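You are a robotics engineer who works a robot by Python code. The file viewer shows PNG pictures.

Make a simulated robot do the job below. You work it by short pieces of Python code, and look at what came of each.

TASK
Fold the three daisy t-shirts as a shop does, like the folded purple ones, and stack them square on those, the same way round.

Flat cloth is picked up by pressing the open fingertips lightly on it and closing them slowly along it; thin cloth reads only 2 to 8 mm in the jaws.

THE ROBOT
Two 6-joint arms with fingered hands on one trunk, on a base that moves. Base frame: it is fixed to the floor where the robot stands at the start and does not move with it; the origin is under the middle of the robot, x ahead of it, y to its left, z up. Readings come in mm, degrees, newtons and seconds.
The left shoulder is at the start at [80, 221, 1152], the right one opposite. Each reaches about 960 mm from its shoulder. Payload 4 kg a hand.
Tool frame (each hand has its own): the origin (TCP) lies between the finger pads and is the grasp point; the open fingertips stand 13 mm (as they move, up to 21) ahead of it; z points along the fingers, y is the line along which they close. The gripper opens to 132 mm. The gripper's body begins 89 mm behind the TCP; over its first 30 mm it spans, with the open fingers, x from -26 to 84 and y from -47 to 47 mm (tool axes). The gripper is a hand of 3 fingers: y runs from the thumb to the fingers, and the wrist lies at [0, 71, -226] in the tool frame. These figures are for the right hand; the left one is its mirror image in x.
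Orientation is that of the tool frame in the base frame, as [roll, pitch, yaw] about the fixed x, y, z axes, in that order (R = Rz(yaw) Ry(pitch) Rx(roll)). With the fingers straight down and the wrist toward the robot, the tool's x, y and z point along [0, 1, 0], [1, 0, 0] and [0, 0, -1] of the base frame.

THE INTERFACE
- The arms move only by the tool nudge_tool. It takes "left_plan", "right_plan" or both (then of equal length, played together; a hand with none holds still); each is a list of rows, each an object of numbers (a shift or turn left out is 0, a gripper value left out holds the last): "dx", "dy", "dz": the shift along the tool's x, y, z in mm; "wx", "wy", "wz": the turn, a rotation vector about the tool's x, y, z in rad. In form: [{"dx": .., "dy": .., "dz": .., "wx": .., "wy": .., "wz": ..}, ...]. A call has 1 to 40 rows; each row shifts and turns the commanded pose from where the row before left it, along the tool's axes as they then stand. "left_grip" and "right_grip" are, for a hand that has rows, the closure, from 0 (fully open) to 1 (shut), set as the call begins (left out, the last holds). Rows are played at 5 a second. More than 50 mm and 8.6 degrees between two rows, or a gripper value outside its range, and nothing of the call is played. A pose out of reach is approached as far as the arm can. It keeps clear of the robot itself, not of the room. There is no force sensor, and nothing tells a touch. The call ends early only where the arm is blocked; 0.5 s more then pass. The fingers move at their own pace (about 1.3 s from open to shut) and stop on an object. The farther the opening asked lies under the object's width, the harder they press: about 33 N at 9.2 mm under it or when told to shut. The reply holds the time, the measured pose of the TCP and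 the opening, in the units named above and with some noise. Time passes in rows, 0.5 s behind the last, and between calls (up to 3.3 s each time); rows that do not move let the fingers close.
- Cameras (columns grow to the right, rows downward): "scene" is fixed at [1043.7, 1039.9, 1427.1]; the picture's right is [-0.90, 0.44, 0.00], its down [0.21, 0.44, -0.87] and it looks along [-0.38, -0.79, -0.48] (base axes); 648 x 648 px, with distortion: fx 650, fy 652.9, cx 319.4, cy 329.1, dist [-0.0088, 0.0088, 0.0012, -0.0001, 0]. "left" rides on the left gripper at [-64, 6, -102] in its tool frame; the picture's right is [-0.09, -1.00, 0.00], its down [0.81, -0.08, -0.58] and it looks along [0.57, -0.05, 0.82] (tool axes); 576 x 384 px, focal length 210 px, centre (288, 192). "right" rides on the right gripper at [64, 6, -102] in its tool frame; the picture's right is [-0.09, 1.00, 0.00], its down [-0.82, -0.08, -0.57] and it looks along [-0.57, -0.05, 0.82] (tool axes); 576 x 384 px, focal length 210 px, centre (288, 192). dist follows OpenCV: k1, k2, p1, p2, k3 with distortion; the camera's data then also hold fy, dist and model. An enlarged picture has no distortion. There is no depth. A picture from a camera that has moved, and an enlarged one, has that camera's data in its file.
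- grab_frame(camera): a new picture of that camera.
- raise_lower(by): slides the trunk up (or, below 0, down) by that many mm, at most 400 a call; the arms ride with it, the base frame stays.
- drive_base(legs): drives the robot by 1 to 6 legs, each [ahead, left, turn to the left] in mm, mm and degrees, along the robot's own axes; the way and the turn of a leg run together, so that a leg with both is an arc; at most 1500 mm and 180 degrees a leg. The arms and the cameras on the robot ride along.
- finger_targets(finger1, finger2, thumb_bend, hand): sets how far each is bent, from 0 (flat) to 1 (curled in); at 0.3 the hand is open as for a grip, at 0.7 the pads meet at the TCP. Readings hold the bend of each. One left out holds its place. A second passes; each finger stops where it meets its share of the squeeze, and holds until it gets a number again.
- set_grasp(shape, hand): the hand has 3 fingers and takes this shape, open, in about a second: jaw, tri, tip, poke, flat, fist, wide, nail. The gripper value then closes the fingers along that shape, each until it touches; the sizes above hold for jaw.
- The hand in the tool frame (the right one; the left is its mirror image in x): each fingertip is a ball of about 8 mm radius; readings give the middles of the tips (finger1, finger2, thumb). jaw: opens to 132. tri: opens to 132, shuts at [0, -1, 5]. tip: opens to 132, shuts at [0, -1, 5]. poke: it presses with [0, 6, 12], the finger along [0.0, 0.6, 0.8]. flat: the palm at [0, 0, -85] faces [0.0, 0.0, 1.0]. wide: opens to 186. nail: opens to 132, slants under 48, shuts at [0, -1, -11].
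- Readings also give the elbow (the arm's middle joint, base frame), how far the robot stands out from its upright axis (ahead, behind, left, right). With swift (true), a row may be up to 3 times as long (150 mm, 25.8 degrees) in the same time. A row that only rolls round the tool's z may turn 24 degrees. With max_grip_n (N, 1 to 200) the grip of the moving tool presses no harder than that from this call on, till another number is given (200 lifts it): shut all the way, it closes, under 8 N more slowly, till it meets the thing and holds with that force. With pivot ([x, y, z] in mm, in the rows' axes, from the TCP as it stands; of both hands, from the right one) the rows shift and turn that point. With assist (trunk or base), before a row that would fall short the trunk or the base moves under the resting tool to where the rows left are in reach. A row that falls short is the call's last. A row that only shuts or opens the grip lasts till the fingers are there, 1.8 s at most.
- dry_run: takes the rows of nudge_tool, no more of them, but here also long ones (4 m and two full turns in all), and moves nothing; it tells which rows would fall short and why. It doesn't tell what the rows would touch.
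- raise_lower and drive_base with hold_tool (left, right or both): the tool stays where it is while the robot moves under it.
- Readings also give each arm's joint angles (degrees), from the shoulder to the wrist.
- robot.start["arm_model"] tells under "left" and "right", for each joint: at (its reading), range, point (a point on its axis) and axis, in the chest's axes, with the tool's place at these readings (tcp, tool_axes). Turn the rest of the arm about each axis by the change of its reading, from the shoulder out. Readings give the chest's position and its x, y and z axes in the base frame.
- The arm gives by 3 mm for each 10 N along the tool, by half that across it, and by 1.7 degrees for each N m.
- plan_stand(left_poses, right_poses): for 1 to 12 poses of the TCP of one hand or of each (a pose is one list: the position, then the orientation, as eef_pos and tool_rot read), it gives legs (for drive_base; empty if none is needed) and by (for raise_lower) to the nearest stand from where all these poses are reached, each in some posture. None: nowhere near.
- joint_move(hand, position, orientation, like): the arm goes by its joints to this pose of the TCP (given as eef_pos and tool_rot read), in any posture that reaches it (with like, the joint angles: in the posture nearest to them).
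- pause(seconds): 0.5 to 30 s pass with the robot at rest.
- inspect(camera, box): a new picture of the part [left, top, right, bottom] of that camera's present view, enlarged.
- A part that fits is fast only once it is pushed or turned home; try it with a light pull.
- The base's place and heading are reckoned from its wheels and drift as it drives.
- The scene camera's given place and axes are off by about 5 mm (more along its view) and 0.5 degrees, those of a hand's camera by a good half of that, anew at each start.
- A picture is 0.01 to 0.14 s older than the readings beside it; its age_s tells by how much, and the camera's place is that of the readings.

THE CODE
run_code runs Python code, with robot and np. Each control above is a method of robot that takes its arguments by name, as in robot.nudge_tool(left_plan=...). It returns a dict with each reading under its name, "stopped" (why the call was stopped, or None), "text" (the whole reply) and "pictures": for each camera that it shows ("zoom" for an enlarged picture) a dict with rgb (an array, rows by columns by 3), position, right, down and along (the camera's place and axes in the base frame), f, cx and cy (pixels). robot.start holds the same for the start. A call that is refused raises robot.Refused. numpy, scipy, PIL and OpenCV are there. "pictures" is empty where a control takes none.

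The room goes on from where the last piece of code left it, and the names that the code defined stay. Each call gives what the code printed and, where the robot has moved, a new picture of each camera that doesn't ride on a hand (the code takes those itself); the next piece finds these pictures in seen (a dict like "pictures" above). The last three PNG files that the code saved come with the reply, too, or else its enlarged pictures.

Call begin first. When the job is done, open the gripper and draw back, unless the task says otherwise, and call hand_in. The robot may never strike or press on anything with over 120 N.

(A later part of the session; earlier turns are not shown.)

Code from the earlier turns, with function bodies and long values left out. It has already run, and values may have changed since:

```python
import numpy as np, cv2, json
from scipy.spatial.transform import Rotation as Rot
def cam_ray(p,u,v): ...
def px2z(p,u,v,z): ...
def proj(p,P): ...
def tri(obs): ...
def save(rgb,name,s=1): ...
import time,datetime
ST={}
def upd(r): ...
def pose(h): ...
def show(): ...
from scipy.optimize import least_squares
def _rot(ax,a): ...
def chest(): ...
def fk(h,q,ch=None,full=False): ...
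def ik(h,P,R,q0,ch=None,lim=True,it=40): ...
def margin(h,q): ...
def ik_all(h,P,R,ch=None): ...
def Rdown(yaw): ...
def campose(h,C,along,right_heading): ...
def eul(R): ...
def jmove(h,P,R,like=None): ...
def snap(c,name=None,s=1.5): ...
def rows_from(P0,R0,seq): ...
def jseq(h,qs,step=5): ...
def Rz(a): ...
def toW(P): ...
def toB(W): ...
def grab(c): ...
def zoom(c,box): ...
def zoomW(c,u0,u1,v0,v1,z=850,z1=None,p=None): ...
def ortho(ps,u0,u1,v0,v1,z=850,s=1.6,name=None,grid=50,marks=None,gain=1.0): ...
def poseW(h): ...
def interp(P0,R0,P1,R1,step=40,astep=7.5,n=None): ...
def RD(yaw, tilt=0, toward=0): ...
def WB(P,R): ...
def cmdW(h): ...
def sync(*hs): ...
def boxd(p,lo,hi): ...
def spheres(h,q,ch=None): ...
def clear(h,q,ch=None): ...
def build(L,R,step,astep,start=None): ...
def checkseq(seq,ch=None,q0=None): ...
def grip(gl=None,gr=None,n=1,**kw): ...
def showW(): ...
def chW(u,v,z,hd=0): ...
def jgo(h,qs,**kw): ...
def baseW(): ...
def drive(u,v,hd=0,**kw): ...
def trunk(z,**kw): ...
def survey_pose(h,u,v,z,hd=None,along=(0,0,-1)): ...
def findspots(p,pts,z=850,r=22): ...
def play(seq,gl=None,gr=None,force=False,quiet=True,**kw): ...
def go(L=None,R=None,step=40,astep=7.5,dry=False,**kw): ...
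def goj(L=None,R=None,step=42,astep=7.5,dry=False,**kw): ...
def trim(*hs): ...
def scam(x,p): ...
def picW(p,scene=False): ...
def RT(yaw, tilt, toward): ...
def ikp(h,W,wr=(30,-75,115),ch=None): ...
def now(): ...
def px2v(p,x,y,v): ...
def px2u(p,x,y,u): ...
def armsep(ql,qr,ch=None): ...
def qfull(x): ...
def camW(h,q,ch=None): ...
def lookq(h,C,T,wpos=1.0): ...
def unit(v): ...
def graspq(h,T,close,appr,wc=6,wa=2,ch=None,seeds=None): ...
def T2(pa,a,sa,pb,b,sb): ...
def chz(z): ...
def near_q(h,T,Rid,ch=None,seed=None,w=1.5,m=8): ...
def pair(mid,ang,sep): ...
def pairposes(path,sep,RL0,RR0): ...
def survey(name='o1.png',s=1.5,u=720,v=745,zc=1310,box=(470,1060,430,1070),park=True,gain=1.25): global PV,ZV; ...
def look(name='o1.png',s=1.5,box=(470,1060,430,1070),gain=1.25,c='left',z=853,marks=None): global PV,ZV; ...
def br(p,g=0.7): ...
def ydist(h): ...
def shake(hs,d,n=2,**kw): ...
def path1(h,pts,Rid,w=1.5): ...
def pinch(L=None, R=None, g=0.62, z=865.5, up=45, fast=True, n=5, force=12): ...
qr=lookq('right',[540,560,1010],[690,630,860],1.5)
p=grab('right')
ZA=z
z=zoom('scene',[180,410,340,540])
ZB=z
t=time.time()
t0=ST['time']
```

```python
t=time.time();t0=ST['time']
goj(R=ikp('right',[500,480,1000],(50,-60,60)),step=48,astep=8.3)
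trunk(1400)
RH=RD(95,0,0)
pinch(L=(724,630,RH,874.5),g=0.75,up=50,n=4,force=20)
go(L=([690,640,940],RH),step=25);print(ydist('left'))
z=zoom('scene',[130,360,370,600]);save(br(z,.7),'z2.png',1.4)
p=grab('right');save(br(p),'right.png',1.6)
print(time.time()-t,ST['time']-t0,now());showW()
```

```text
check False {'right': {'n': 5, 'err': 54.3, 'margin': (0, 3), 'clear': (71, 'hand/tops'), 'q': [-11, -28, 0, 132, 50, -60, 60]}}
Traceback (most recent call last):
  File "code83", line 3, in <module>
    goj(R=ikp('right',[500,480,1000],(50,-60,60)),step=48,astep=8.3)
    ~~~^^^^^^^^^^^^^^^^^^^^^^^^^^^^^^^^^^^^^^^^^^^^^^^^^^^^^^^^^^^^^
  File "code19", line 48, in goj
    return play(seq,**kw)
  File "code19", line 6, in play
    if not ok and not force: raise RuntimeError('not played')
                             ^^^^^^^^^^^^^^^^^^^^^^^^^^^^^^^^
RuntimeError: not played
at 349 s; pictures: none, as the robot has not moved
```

```python
def ikp(h,W,wr=(30,-75,115),ch=None):
    P=toB(W)
    f=lambda x:fk(h,np.r_[x[0],x[1],0,x[2],wr],ch)[0]-P
    r=least_squares(f,[0,30,80],bounds=([-100,-24,6],[100,120,143]))
    q=np.r_[r.x[0],r.x[1],0,r.x[2],wr]
    if np.linalg.norm(r.fun)>1: print('ikp miss',r.fun)
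    return q
t=time.time();t0=ST['time']
goj(R=ikp('right',[570,450,1040],(50,-70,60)),step=48,astep=8.3)
trunk(1400)
RH=RD(95,0,0)
pinch(L=(724,630,RH,874.5),g=0.75,up=50,n=4,force=20)
go(L=([690,640,940],RH),step=25);print(ydist('left'))
z=zoom('scene',[130,360,370,600]);save(br(z,.7),'z2.png',1.4)
p=grab('right');save(br(p),'right.png',1.6)
print(time.time()-t,ST['time']-t0,now());showW()
```

```text
left [725.  629.4 874.7] [15.3 15.8] 0.0
[14.  13.2]
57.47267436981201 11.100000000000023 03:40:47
left [692.3 639.2 938. ] cmd [690. 640. 940.] yaw 95 z [   0.    0. -100.] gap 0.0 q [ -8.  23.  89.  39. -99. 114.]
right [570.4 450.6 979.2] cmd [570.2 452.  979.7] yaw -79 z [ 79.  14. -59.] gap 131.7 q [ -3. -22. 131.  50. -70.  60.]
t 359.8 base [ 94.  557.2] 0.1 chest z 1399.7
at 360 s; pictures: scene, z2.png, right.png
```

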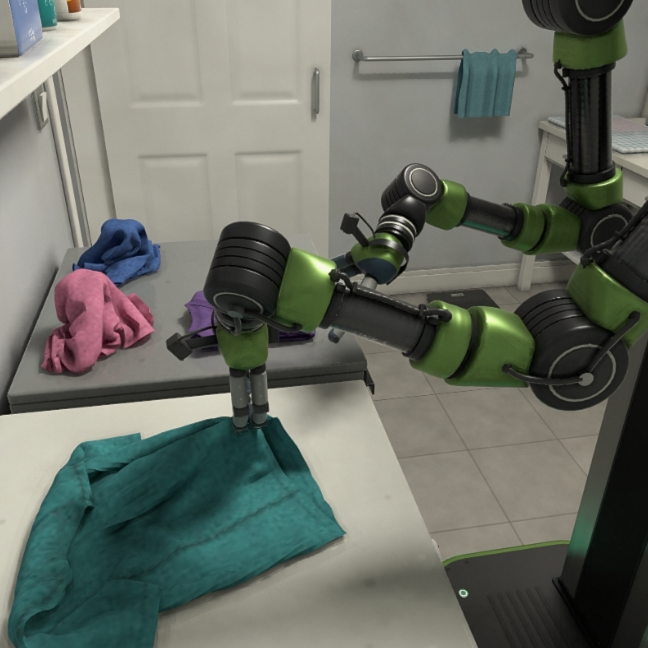

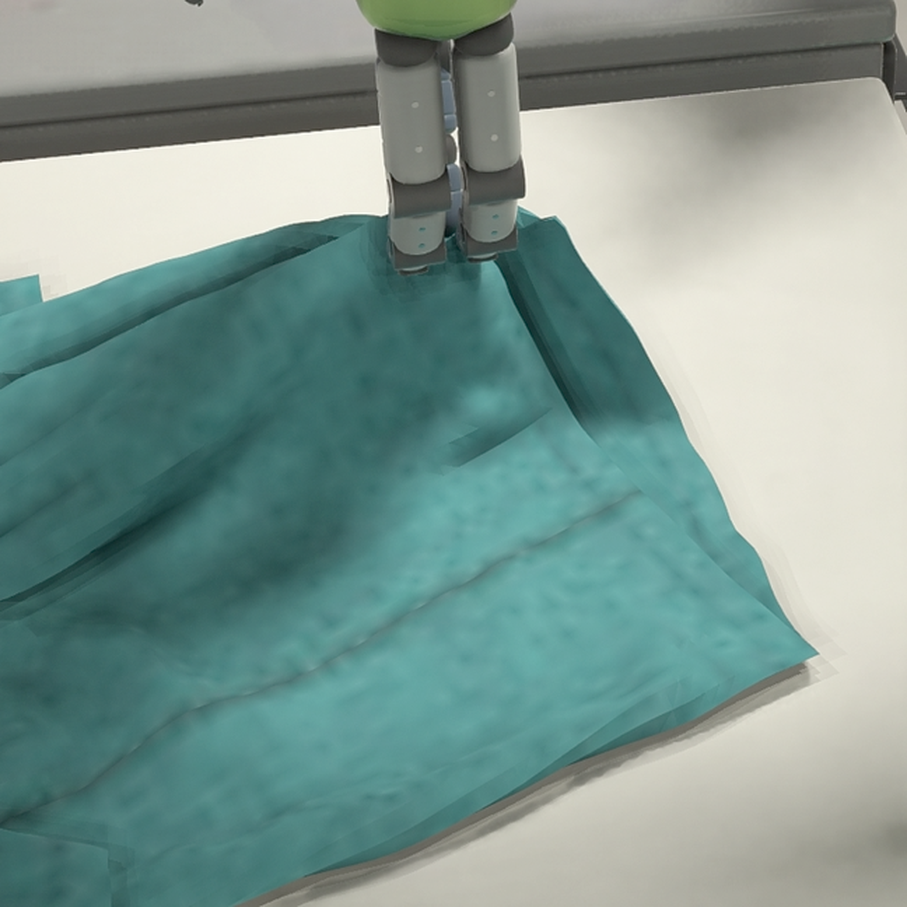

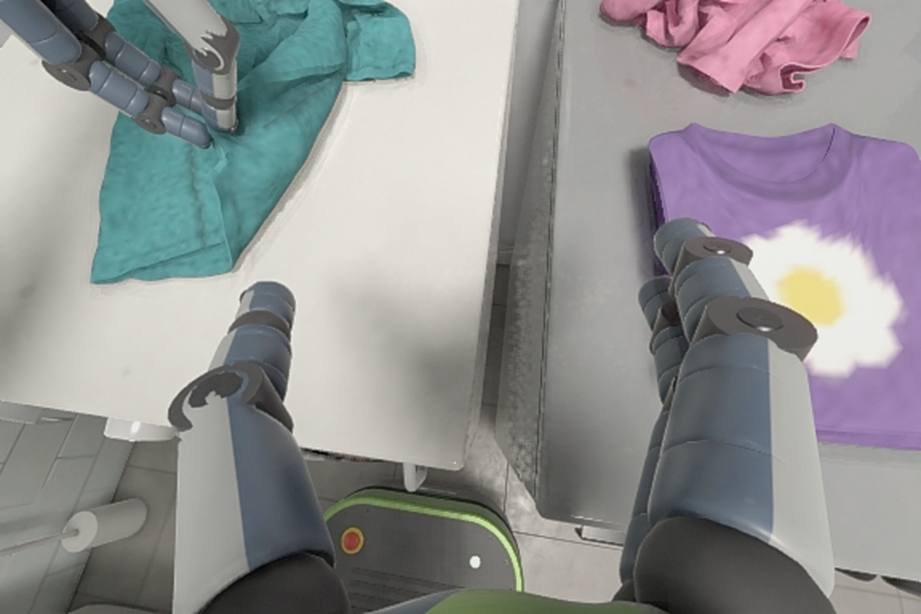

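```python
def RP(hd,pitch,roll=0,h='right'):
    # fingers along heading hd, pitched down; closing line level; camera on top
    yaw=hd-90 if h=='right' else hd+90
    R=RD(yaw,90-pitch,hd)
    return R@Rot.from_rotvec([0,0,np.radians(roll)]).as_matrix()
t=time.time();t0=ST['time']
RH2=RD(105,20,-75)
qr,e=ik('right',*WB([575,650,895],RP(15,22)),ST['right_joint angles']);ql,e2=ik('left',*WB([675,680,990],RH2),ST['left_joint angles'])
print(np.round(qr),e,np.round(ql),e2,armsep(ql,qr),clear('right',qr))
go(L=([675,680,990],RH2),step=30)
goj(R=qr,gr=0.55,step=45,quiet=False)
p=grab('right');save(br(p,.6),'right.png',1.6)
print(time.time()-t,ST['time']-t0,now());showW()
```

```text
[-41. -14.   0. 102.  45. -22.  57.] 6.073835769636118e-05 [  5.  17.   0. 101.  59. -96. 119.] 1.2135763691034268e-06 (111, 'tip/tip') (34, 'hand/tops')
check True {'right': {'n': 5, 'err': 0.0, 'margin': (8, 0), 'clear': (35, 'hand/tops'), 'q': [-41, -14, 0, 102, 45, -22, 57]}}
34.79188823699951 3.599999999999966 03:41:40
left [675.1 681.2 989.1] cmd [675. 680. 990.] yaw 105 z [  9. -33. -94.] gap 0.0 q [  4.  17. 101.  59. -96. 119.]
right [575.6 649.5 897.8] cmd [575.2 649.7 896.3] yaw -75 z [ 89.  24. -38.] gap 59.2 q [-41. -14. 103.  43. -22.  59.]
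t 363.4 base [ 94.  557.2] 0.1 chest z 1400.9
at 363 s; pictures: scene, right.png
```

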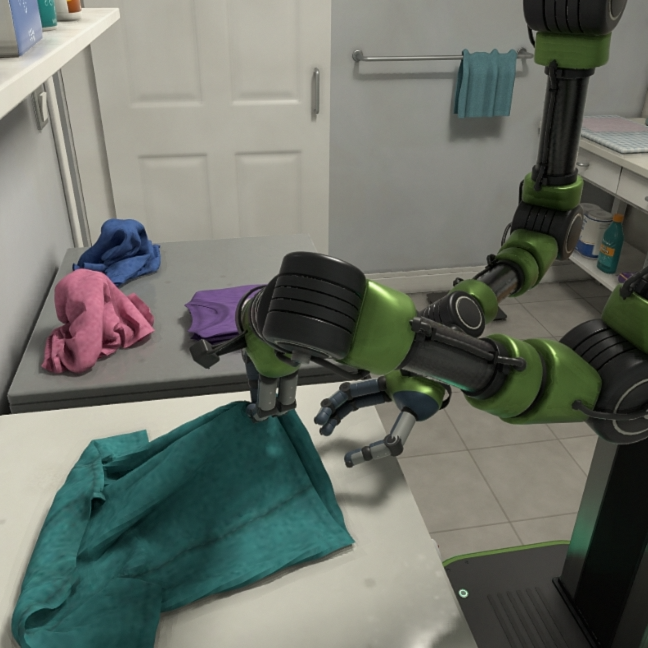

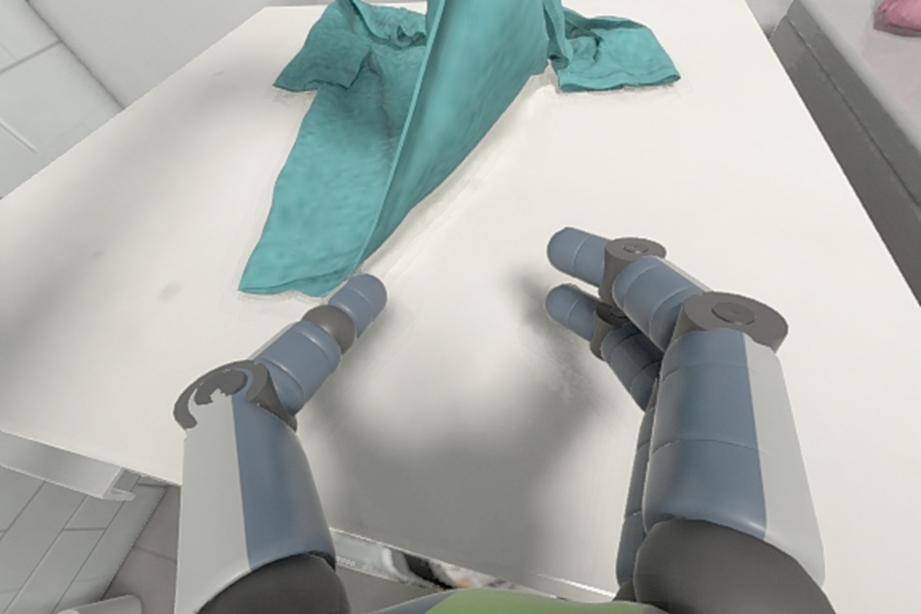

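```python
t=time.time();t0=ST['time']
RH3=RD(100,15,-60)
go(L=[([690,625,930],RH3),([735,615,895],RH3)],R=[([570,645,905],RP(15,28)),([570,645,905],RP(15,28))],step=30,quiet=False)
print(armsep(ST['left_joint angles'],ST['right_joint angles']))
p=grab('right');save(br(p,.6),'right.png',1.6)
ortho(p,560,800,540,800,853,3,'o1.png',gain=1.4)
print(time.time()-t,ST['time']-t0,now());showW()
```

```text
check True {'left': {'n': 5, 'err': 0.0, 'margin': (22, 0), 'clear': (67, 'fing/tops'), 'q': [-5, 23, 0, 78, 51, -81, 104]}, 'right': {'n': 5, 'err': 0.0, 'margin': (14, 0), 'clear': (42, 'hand/tops'), 'q': [-40, -14, 0, 107, 35, -30, 71]}}
(54, 'fore/cam')
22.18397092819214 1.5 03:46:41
left [736.8 612.6 894.6] cmd [735. 615. 895.] yaw 100 z [ 13. -22. -97.] gap 0.0 q [ -6.  23.  78.  51. -81. 104.]
right [571.8 646.2 906.2] cmd [570. 645. 905.] yaw -75 z [ 85.  23. -47.] gap 59.1 q [-40. -14. 108.  34. -30.  72.]
t 364.9 base [ 94.1 557.2] 0.1 chest z 1400.9
at 365 s; pictures: scene, right.png, o1.png
```

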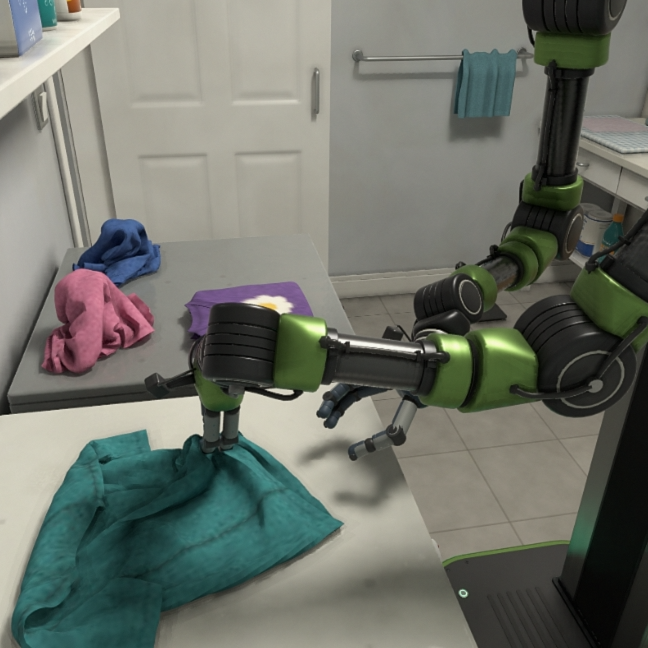

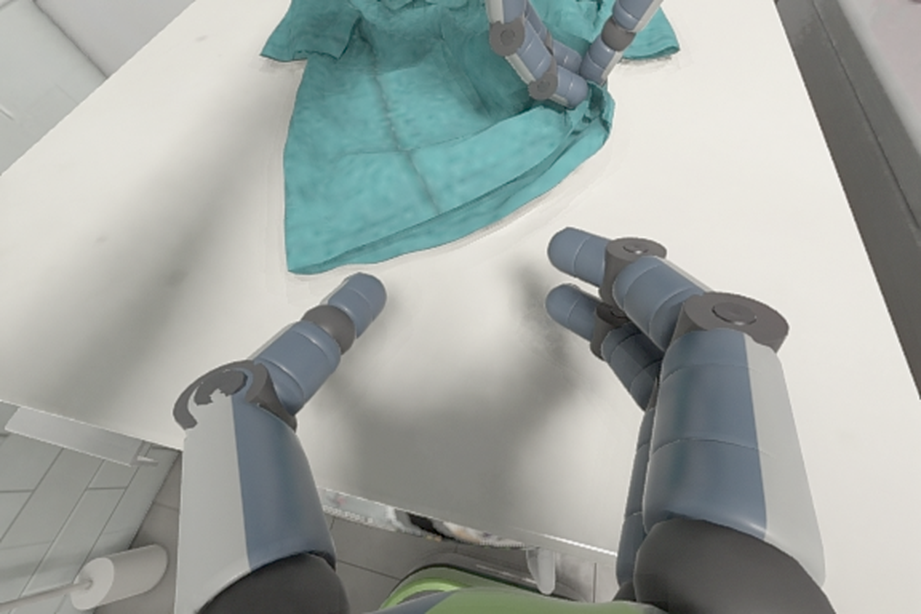

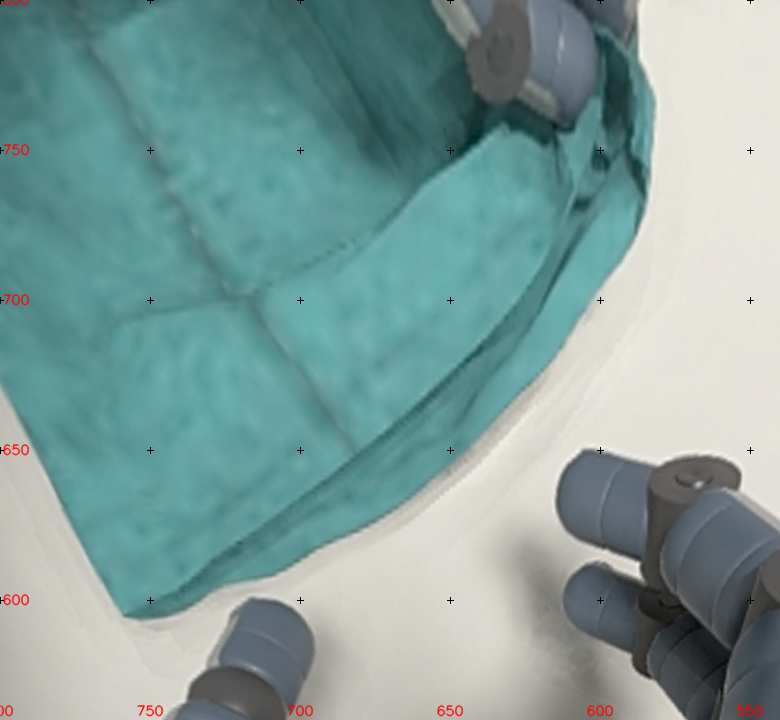

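```python
t=time.time();t0=ST['time']
Rp=RP(25,32)
tip=np.array([-12,1,2.]);pin=np.array([634,682,860.5])
Pp=pin-Rp@tip;print(Pp)
go(R=[(Pp+[-12,-6,22],Rp),(Pp,Rp)],gr=1.0,step=[30,10],quiet=False)
print(poseW('right')[0],armsep(ST['left_joint angles'],ST['right_joint angles']))
z=zoom('right',[200,90,380,240]);save(br(z,.6),'z1.png',1.4)
go(L=[([745,650,905],RH3),([735,700,935],RH3)],step=22)
p=grab('right');save(br(p,.6),'right.png',1.6)
print(time.time()-t,ST['time']-t0,now());showW()
```

```text
[637.8 684.9 871.7]
check True {'right': {'n': 6, 'err': 0.0, 'margin': (18, 0), 'clear': (29, 'fing/tops'), 'q': [-32, 0, 0, 91, 53, -44, 51]}}
[638.3 685.  872.1] (46, 'fore/cam')
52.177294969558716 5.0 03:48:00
left [736.3 699.6 934.2] cmd [735. 700. 935.] yaw 99 z [ 13. -23. -97.] gap 0.0 q [  4.  23.  84.  53. -92. 104.]
right [638.3 685.2 871.9] cmd [637.8 684.9 871.7] yaw -65 z [ 77.  36. -53.] gap 0.0 q [-32.  -1.  92.  53. -44.  51.]
t 369.9 base [ 94.  557.2] 0.1 chest z 1400.5
at 371 s; pictures: scene, z1.png, right.png
```

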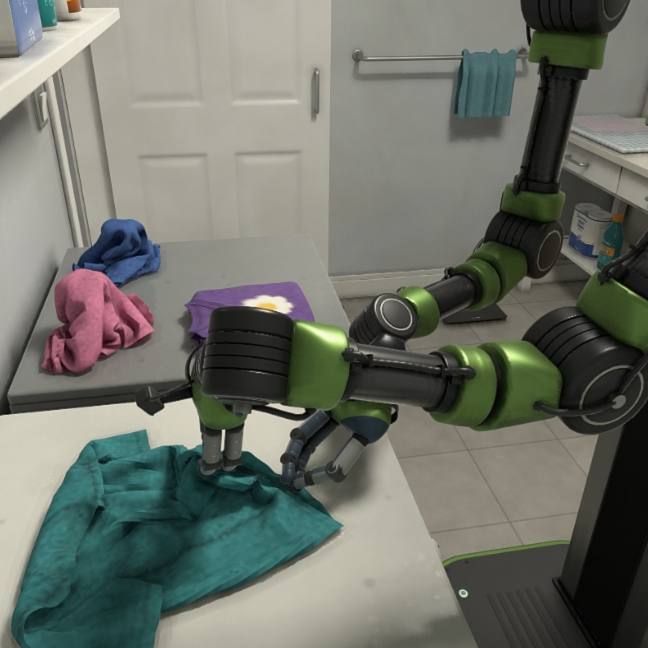

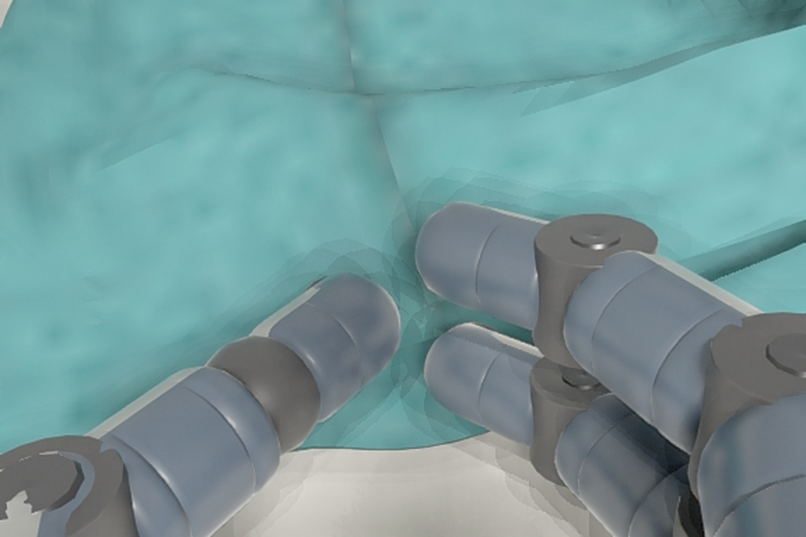

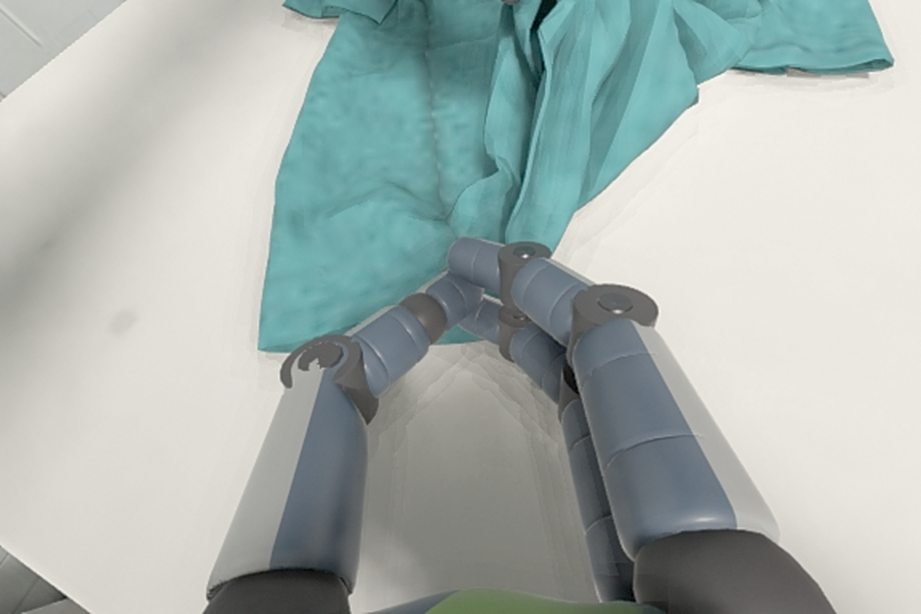

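```python
t=time.time();t0=ST['time']
go(L=[([745,640,905],RH3),([738,605,878],RH3)],step=35)
P,R=cmdW('left');Pr,Rr_=cmdW('right')
go(L=[(P,R),(P,R),(P+[0,0,30],R),(P+[0,30,110],R)],R=[(Pr,Rr_),(Pr,Rr_),(Pr+[-5,-2,12],Rr_),(Pr+[-30,-15,40],Rr_)],gl=0.6,step=35)
grip(gr=0.5)
p=grab('right');save(br(p,.6),'right.png',1.6)
z=zoomW('right',580,770,570,790,853,None,p)
ortho([p,z],560,800,540,800,854,3.4,'o1.png',gain=1.4,grid=20*0+50)
print(time.time()-t,ST['time']-t0,now());showW()
```

```text
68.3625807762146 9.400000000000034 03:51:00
left [738.1 635.1 987.2] cmd [738. 635. 988.] yaw 99 z [ 13. -22. -97.] gap 54.1 q [ -3.  26.  89.  51. -92. 114.]
right [608.  669.8 911.3] cmd [607.8 669.9 911.7] yaw -65 z [ 77.  36. -53.] gap 65.7 q [-33.  -6. 104.  48. -48.  59.]
t 379.3 base [ 94.  557.2] 0.1 chest z 1400.5
at 379 s; pictures: scene, right.png, o1.png
```

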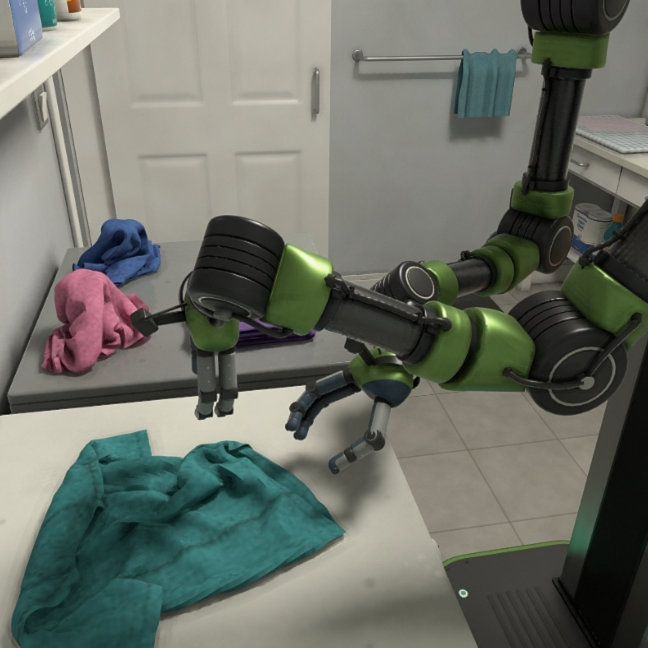

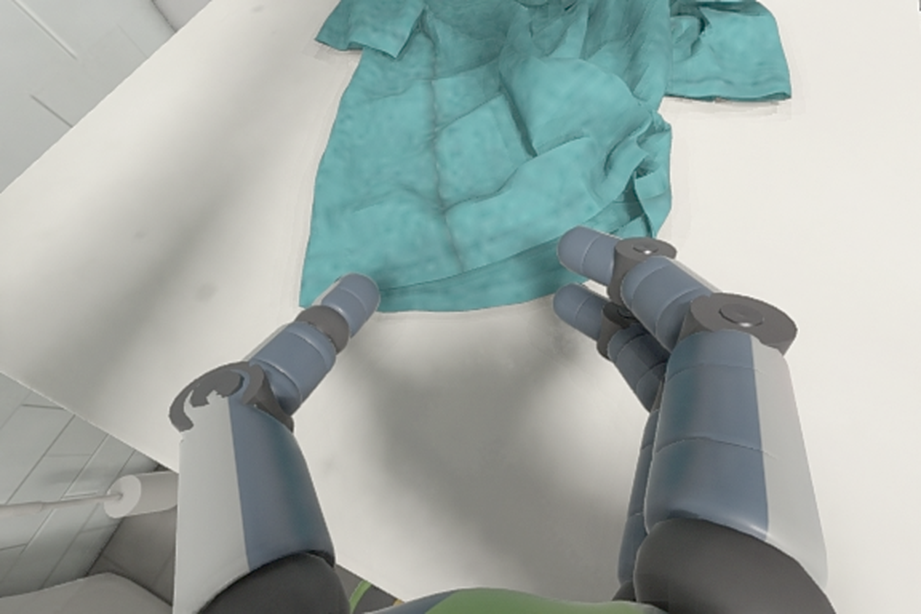

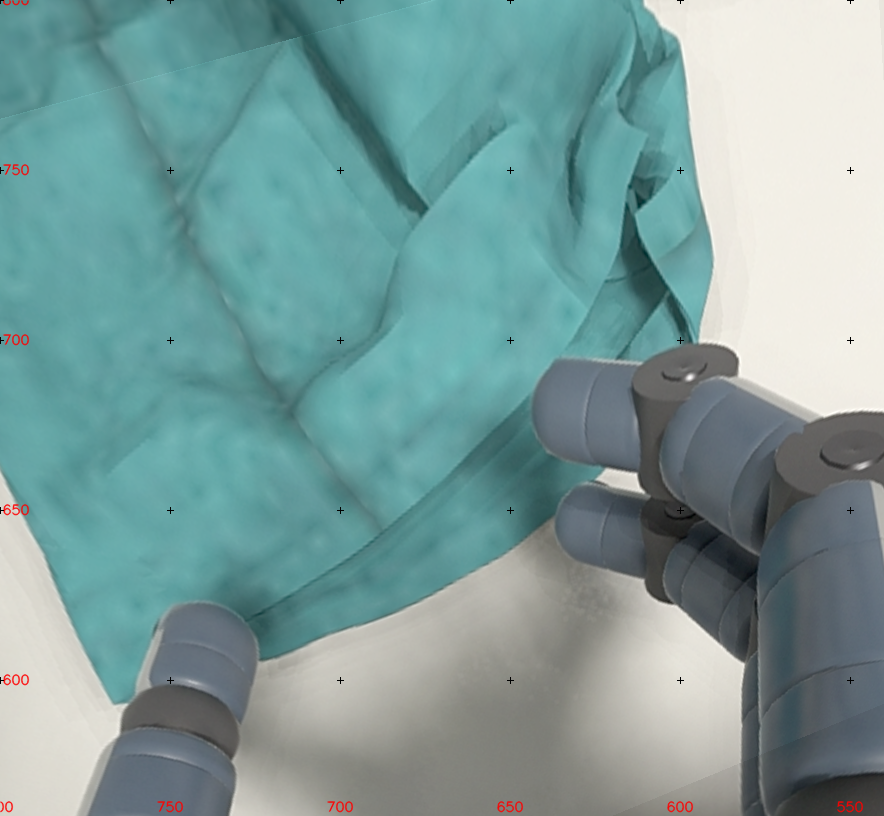

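```python
def levelR(h,R):
    # roll about the tool's z so that the thumb tip and the lower fingertip stand equally high
    f=np.array(ST[h+'_fingertips']);lo=f[np.argmin((R@f[:2].T)[2])]
    best=min(np.radians(np.arange(-25,25,.25)),key=lambda a:abs((R@Rz(a)@(lo-f[2]))[2]))
    Rn=R@Rz(best);return Rn,(lo+f[2])/2
t=time.time();t0=ST['time']
Rp,mid=levelR('right',RP(34,36));Pp=np.array([644.5,665.5,860.3])-Rp@mid;print(Pp,mid)
RH=RD(128,12,40+180*0) if False else RD(128)
Lw=[([700,680,940],RH),([696,670,890],RH),([696,670,866.5],RH)]
Rw=[(Pp+[-10,-6,25],Rp),(Pp,Rp),(Pp,Rp)]
seq=build(Lw,Rw,25,7.5);ok,info=checkseq(seq);print(ok,info,armsep(info['left']['q'],info['right']['q']))
go(L=Lw,R=Rw,step=[30,14,12],gl=0.72)
print(poseW('right')[0],poseW('left')[0])
z=zoom('right',[170,60,410,260]);save(br(z,.6),'z1.png',1.4)
go(L=([737,699,866.5],RH),step=7,gl=1.0,max_grip_n=6);print(ydist('left'))
go(L=([735,700,925],RH),step=20,max_grip_n=20);print(ydist('left'))
p=grab('right');save(br(p,.6),'right.png',1.6)
print(time.time()-t,ST['time']-t0,now());showW()
```

```text
[644.4 665.6 867.5] [-5.8 -0.7  4.2]
True {'left': {'n': 9, 'err': 0.0, 'margin': (25, 0), 'clear': (52, 'fing/tops'), 'q': [-7, 16, 0, 87, 28, -75, 134]}, 'right': {'n': 9, 'err': 0.0, 'margin': (23, 0), 'clear': (26, 'thumb/tops'), 'q': [-25, 3, 0, 90, 52, -64, 41]}} (8, 'hand/cam')
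[644.5 666.6 867.8] [699.5 668.2 868. ]
[14.6 16.1]
[14.2 14.8]
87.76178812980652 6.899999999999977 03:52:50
left [735.  699.2 923.5] cmd [735. 700. 925.] yaw 128 z [   0.    0. -100.] gap 0.0 q [ -3.  23.  87.  29. -82. 134.]
right [644.9 666.8 867.8] cmd [644.4 665.6 867.5] yaw -51 z [ 67.  45. -59.] gap 65.9 q [-25.   3.  91.  53. -64.  42.]
t 386.2 base [ 94.1 557.2] 0.1 chest z 1399.4
at 387 s; pictures: scene, z1.png, right.png
```

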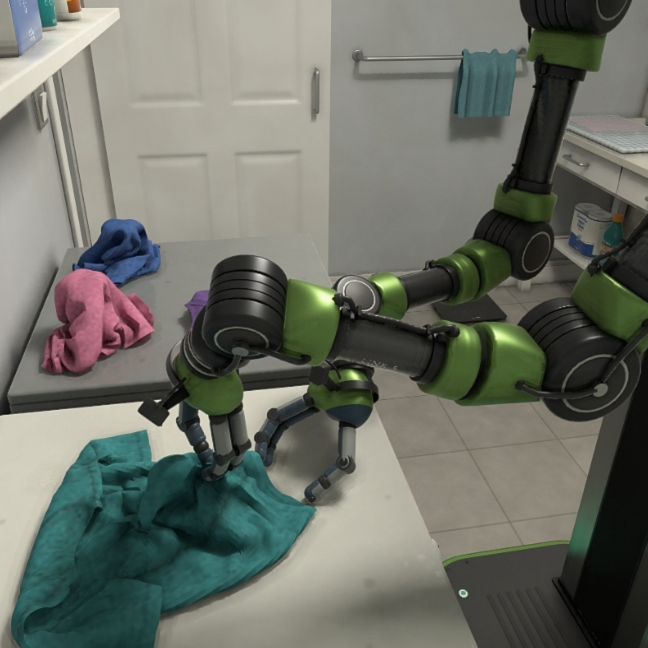

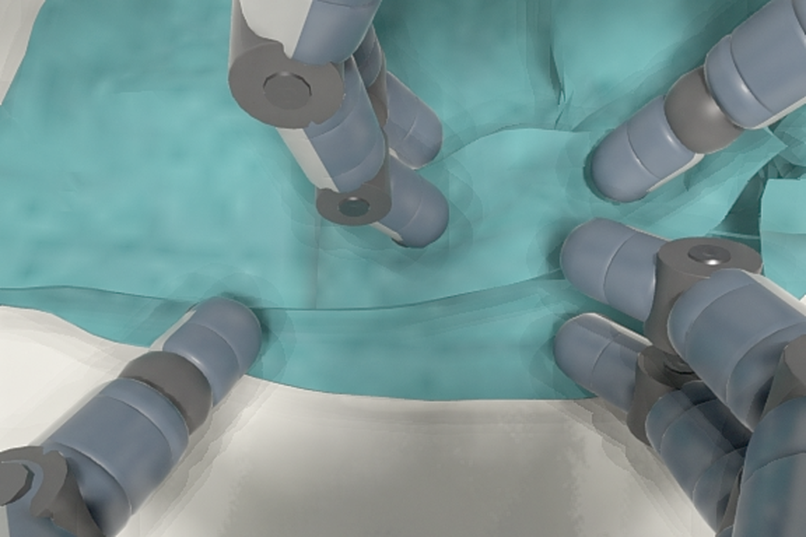

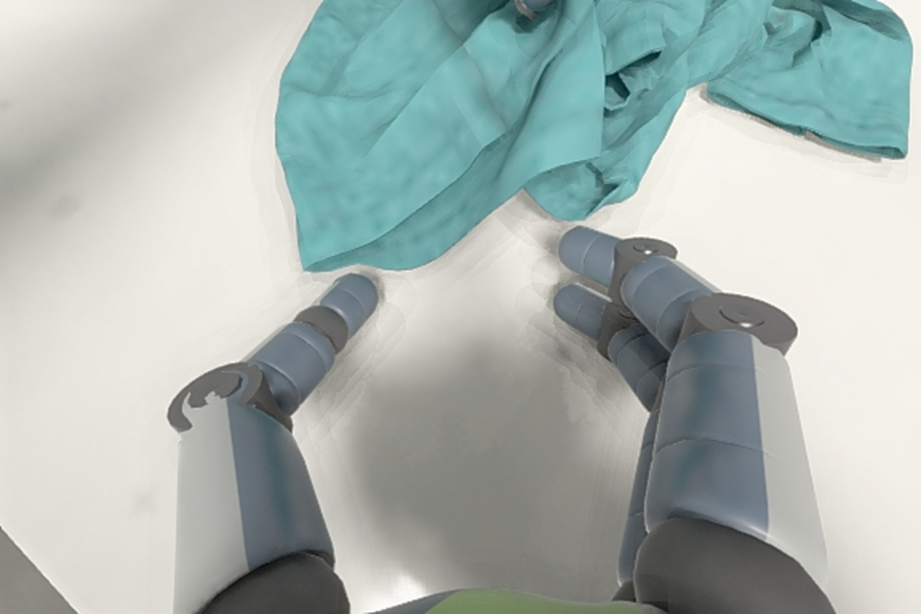

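```python
t=time.time();t0=ST['time']
Pr,Rr_=cmdW('right')
go(L=[([715,685,900],RH),([690,664,872],RH)],R=[(Pr+[-40,-27,35],Rr_),(Pr+[-55,-37,50],Rr_)],step=35)
P,R=cmdW('left')
go(L=[(P,R),(P,R),(P,R),(P+[0,0,30],R),(P+[30,30,90],R)],gl=0.55,step=35)
p=grab('right');save(br(p,.6),'right.png',1.6)
z=zoomW('right',580,770,570,790,853,None,p)
ortho([p,z],560,800,540,800,854,3.4,'o1.png',gain=1.4)
print(time.time()-t,ST['time']-t0,now());showW()
```

```text
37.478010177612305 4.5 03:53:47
left [719.7 692.7 960.5] cmd [720. 694. 962.] yaw 128 z [   0.    0. -100.] gap 59.2 q [ -4.  23.  94.  28. -87. 138.]
right [591.3 629.9 917.3] cmd [589.4 628.6 917.5] yaw -51 z [ 67.  45. -59.] gap 66.0 q [-24.  -7. 109.  50. -71.  48.]
t 390.7 base [ 94.  557.2] 0.1 chest z 1401.1
at 391 s; pictures: scene, right.png, o1.png
```

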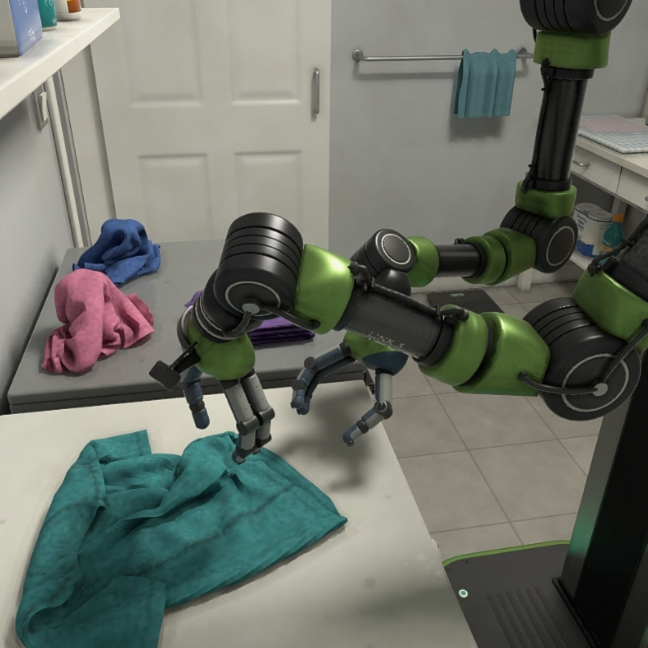

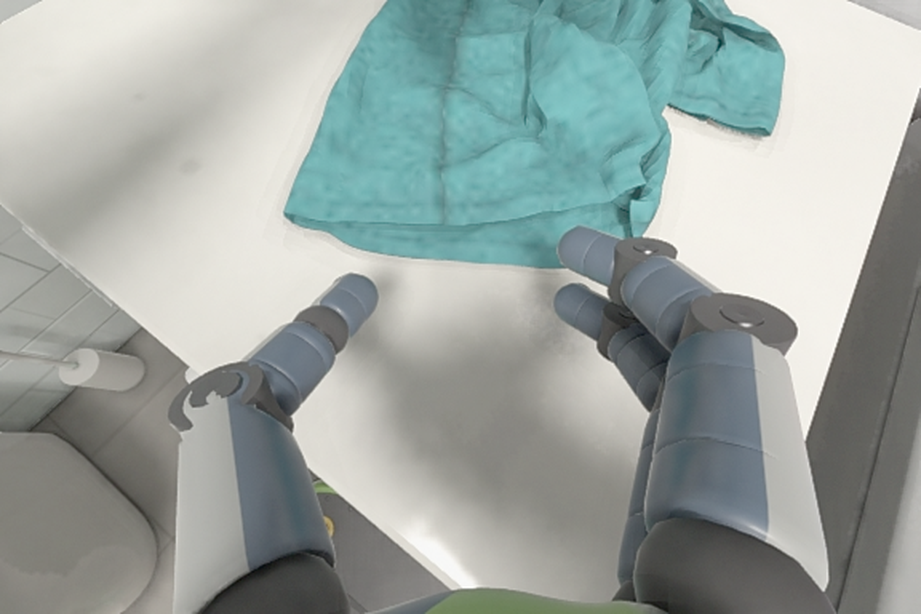

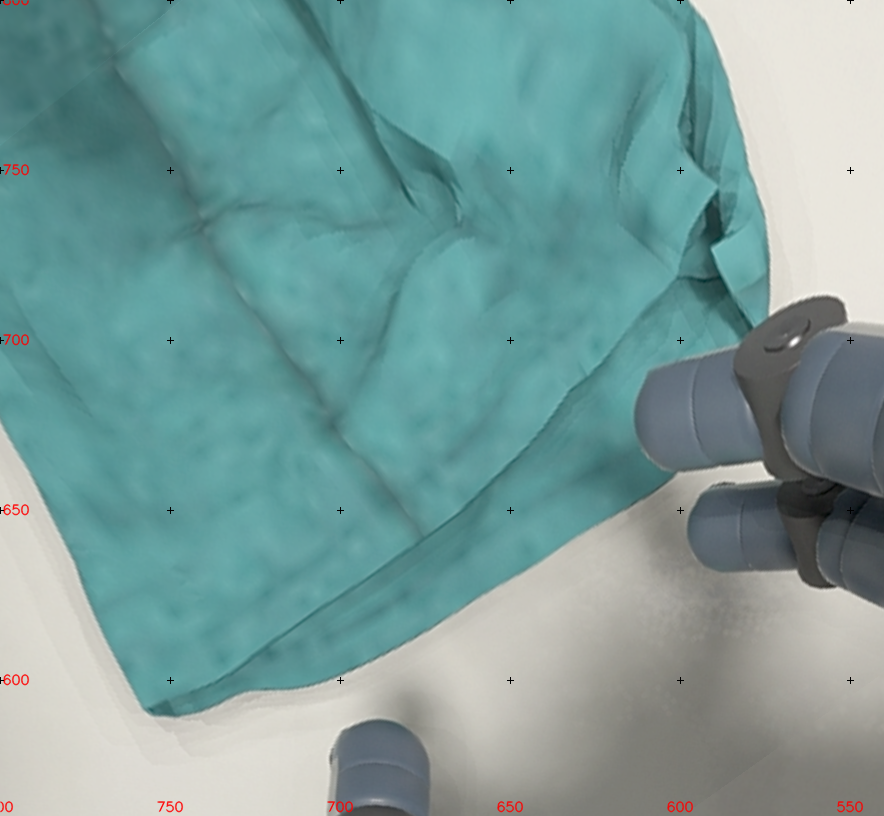

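```python
t=time.time();t0=ST['time']
Pp=np.array([640,656,855.5])-Rp@mid
Lw=[([705,675,930],RH),([692,666,890],RH),([690,664,867],RH)]
Rw=[(Pp+[-8,-5,25],Rp),(Pp,Rp),(Pp,Rp)]
go(L=Lw,R=Rw,step=[35,14,12],gl=0.72)
print(poseW('right')[0]-Pp,poseW('left')[0],ST['right_fingertips'])
go(L=([731,693,867],RH),step=7,gl=1.0,max_grip_n=6);print(ydist('left'))
z=grab('right');save(br(z,.6),'z1.png',1.4)
go(L=([725,690,925],RH),step=20,max_grip_n=20);print(ydist('left'))
p=grab('right');save(br(p,.6),'right.png',1.6)
print(time.time()-t,ST['time']-t0,now());showW()
```

```text
[-0.2  0.7  4.1] [691.8 662.2 867.4] [[12.1, 41.1, 4.7], [-11.9, 40.8, 4.2], [0.3, -42.2, 4.3]]
[15.8 15.2]
[12.2 12.3]
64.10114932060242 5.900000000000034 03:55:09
left [726.6 688.7 922.5] cmd [725. 690. 925.] yaw 128 z [   1.    0. -100.] gap 0.0 q [ -4.  22.  89.  29. -82. 135.]
right [639.3 656.5 866.5] cmd [639.9 656.1 862.7] yaw -51 z [ 67.  46. -58.] gap 66.5 q [-24.   2.  92.  54. -65.  40.]
t 396.6 base [ 94.  557.2] 0.1 chest z 1401.4
at 397 s; pictures: scene, z1.png, right.png
```

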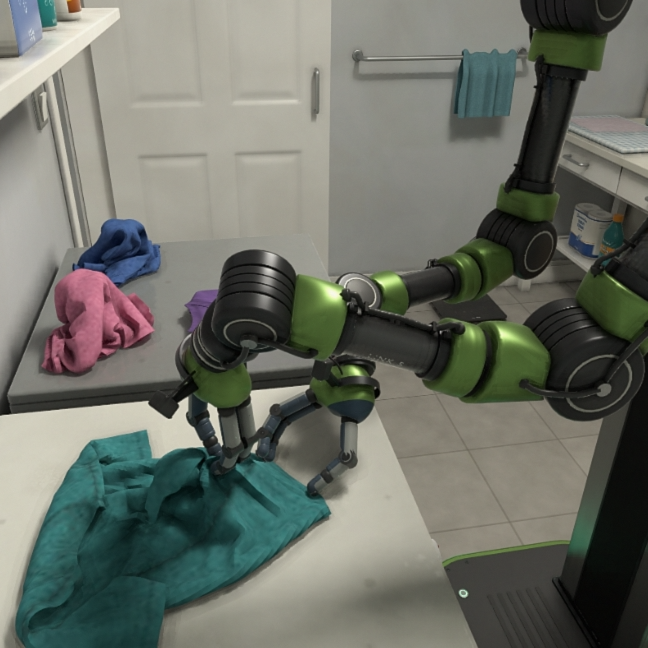

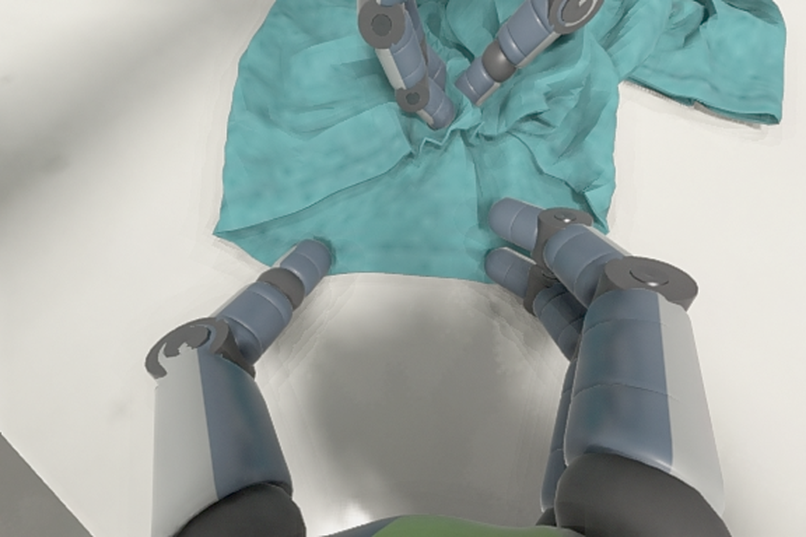

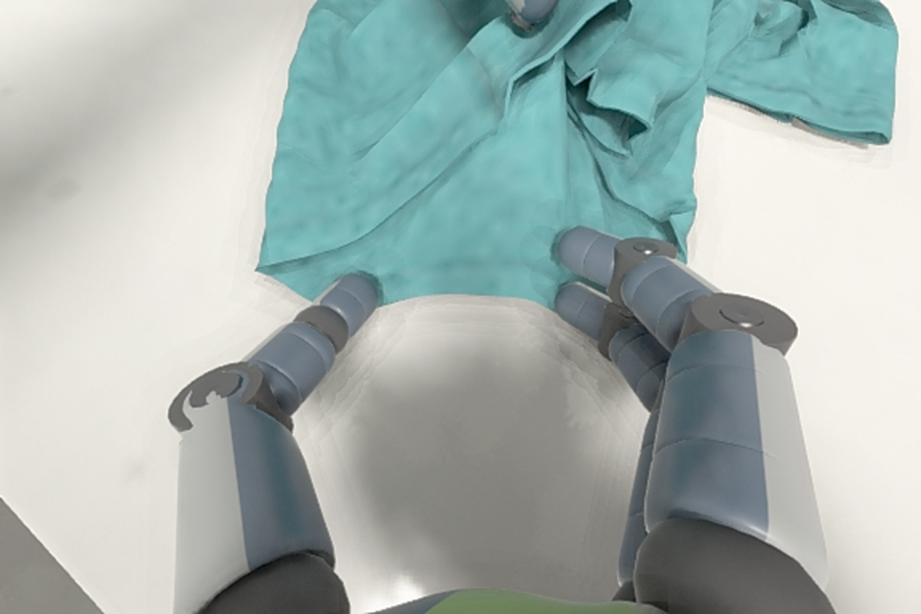

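```python
t=time.time();t0=ST['time']
go(L=[([725,690,925],RH),([752,708,940],RH)],step=9,max_grip_n=2);print(ydist('left'),poseW('left')[0],poseW('right')[0])
p=grab('right');save(br(p,.6),'right.png',1.6)
z=zoom('scene',[130,380,370,600]);save(br(z,.7),'z2.png',1.4)
print(time.time()-t,ST['time']-t0,now());showW()
```

```text
[13.8 13.6] [755.  707.9 940.9] [639.6 656.9 866.2]
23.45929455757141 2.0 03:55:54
left [755.  707.9 940.9] cmd [752. 708. 940.] yaw 128 z [   0.    0. -100.] gap 0.0 q [ -2.  27.  84.  30. -83. 134.]
right [639.6 656.9 866.2] cmd [639.9 656.1 862.7] yaw -51 z [ 67.  46. -58.] gap 65.3 q [-24.   1.  92.  54. -65.  40.]
t 398.6 base [ 94.1 557.2] 0.1 chest z 1400.7
at 399 s; pictures: scene, right.png, z2.png
```

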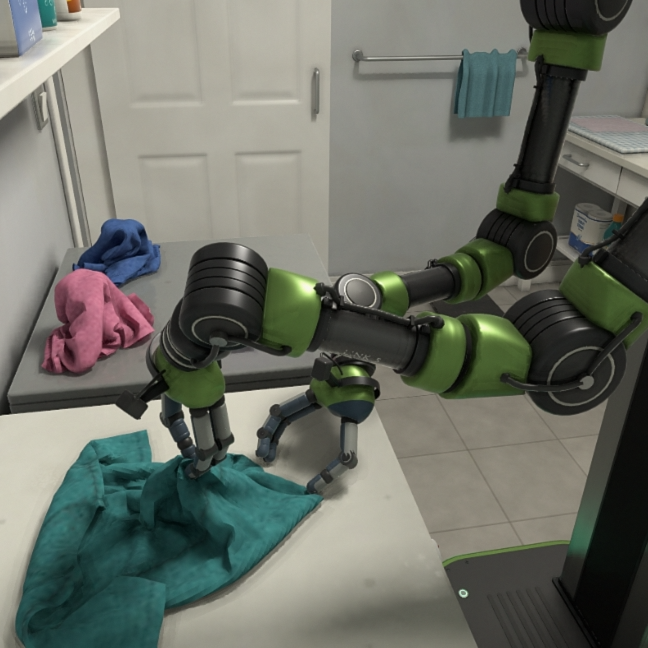

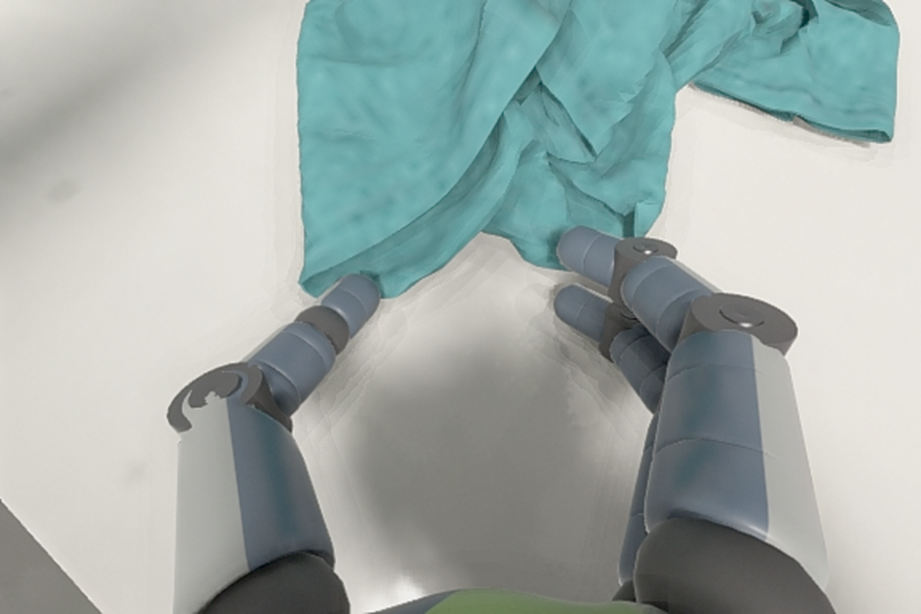

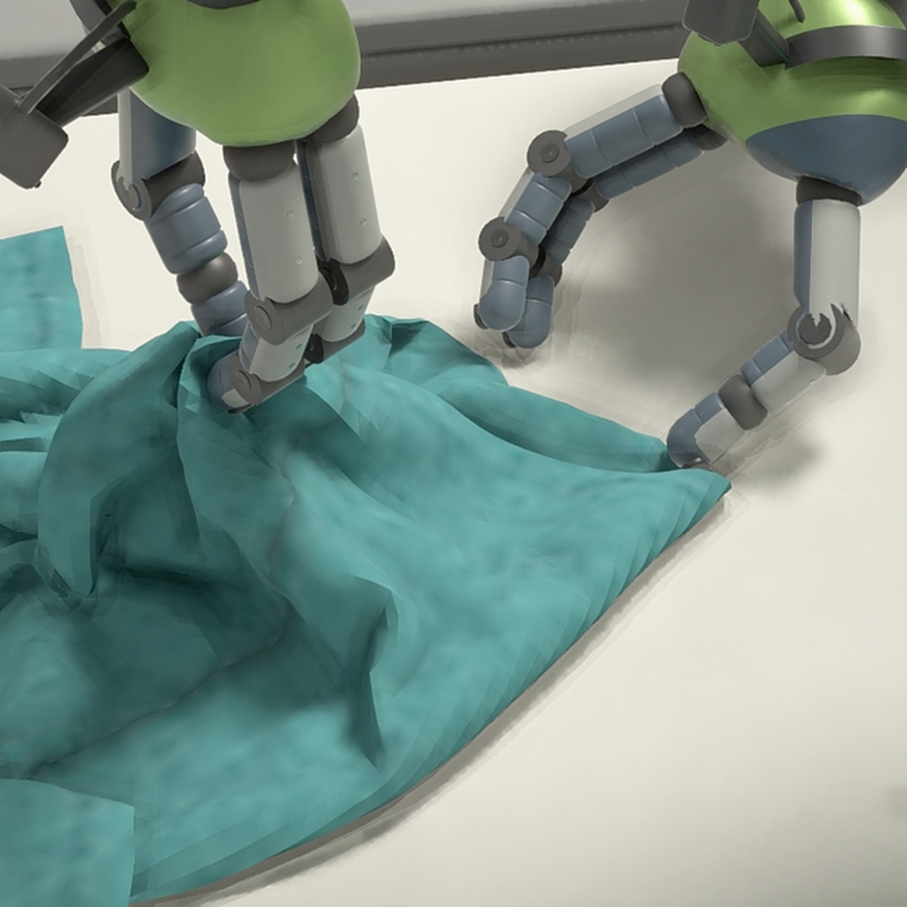

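```python
t=time.time();t0=ST['time']
Pr,Rr_=cmdW('right')
go(L=[([738,698,900],RH),([722,687,872],RH)],R=[(Pr+[-30,-20,30],Rr_),(Pr+[-55,-37,55],Rr_)],step=35,max_grip_n=20)
P,R=cmdW('left')
go(L=[(P,R),(P,R),(P,R),(P+[0,0,30],R),(P+[30,40,90],R)],gl=0.55,step=35)
p=grab('right');save(br(p,.6),'right.png',1.6)
z=zoomW('right',580,800,570,790,853,None,p)
ortho([p,z],560,820,540,800,854,3.4,'o1.png',gain=1.4)
print(time.time()-t,ST['time']-t0,now());showW()
```

```text
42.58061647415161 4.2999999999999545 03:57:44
left [754.9 726.6 961.2] cmd [752. 727. 962.] yaw 128 z [   0.    0. -100.] gap 58.7 q [  0.  27.  87.  30. -87. 134.]
right [584.8 618.3 917.8] cmd [584.9 619.1 917.7] yaw -51 z [ 67.  45. -59.] gap 66.8 q [-22.  -8. 111.  51. -72.  47.]
t 402.9 base [ 94.  557.2] 0.1 chest z 1399.9
at 403 s; pictures: scene, right.png, o1.png
```

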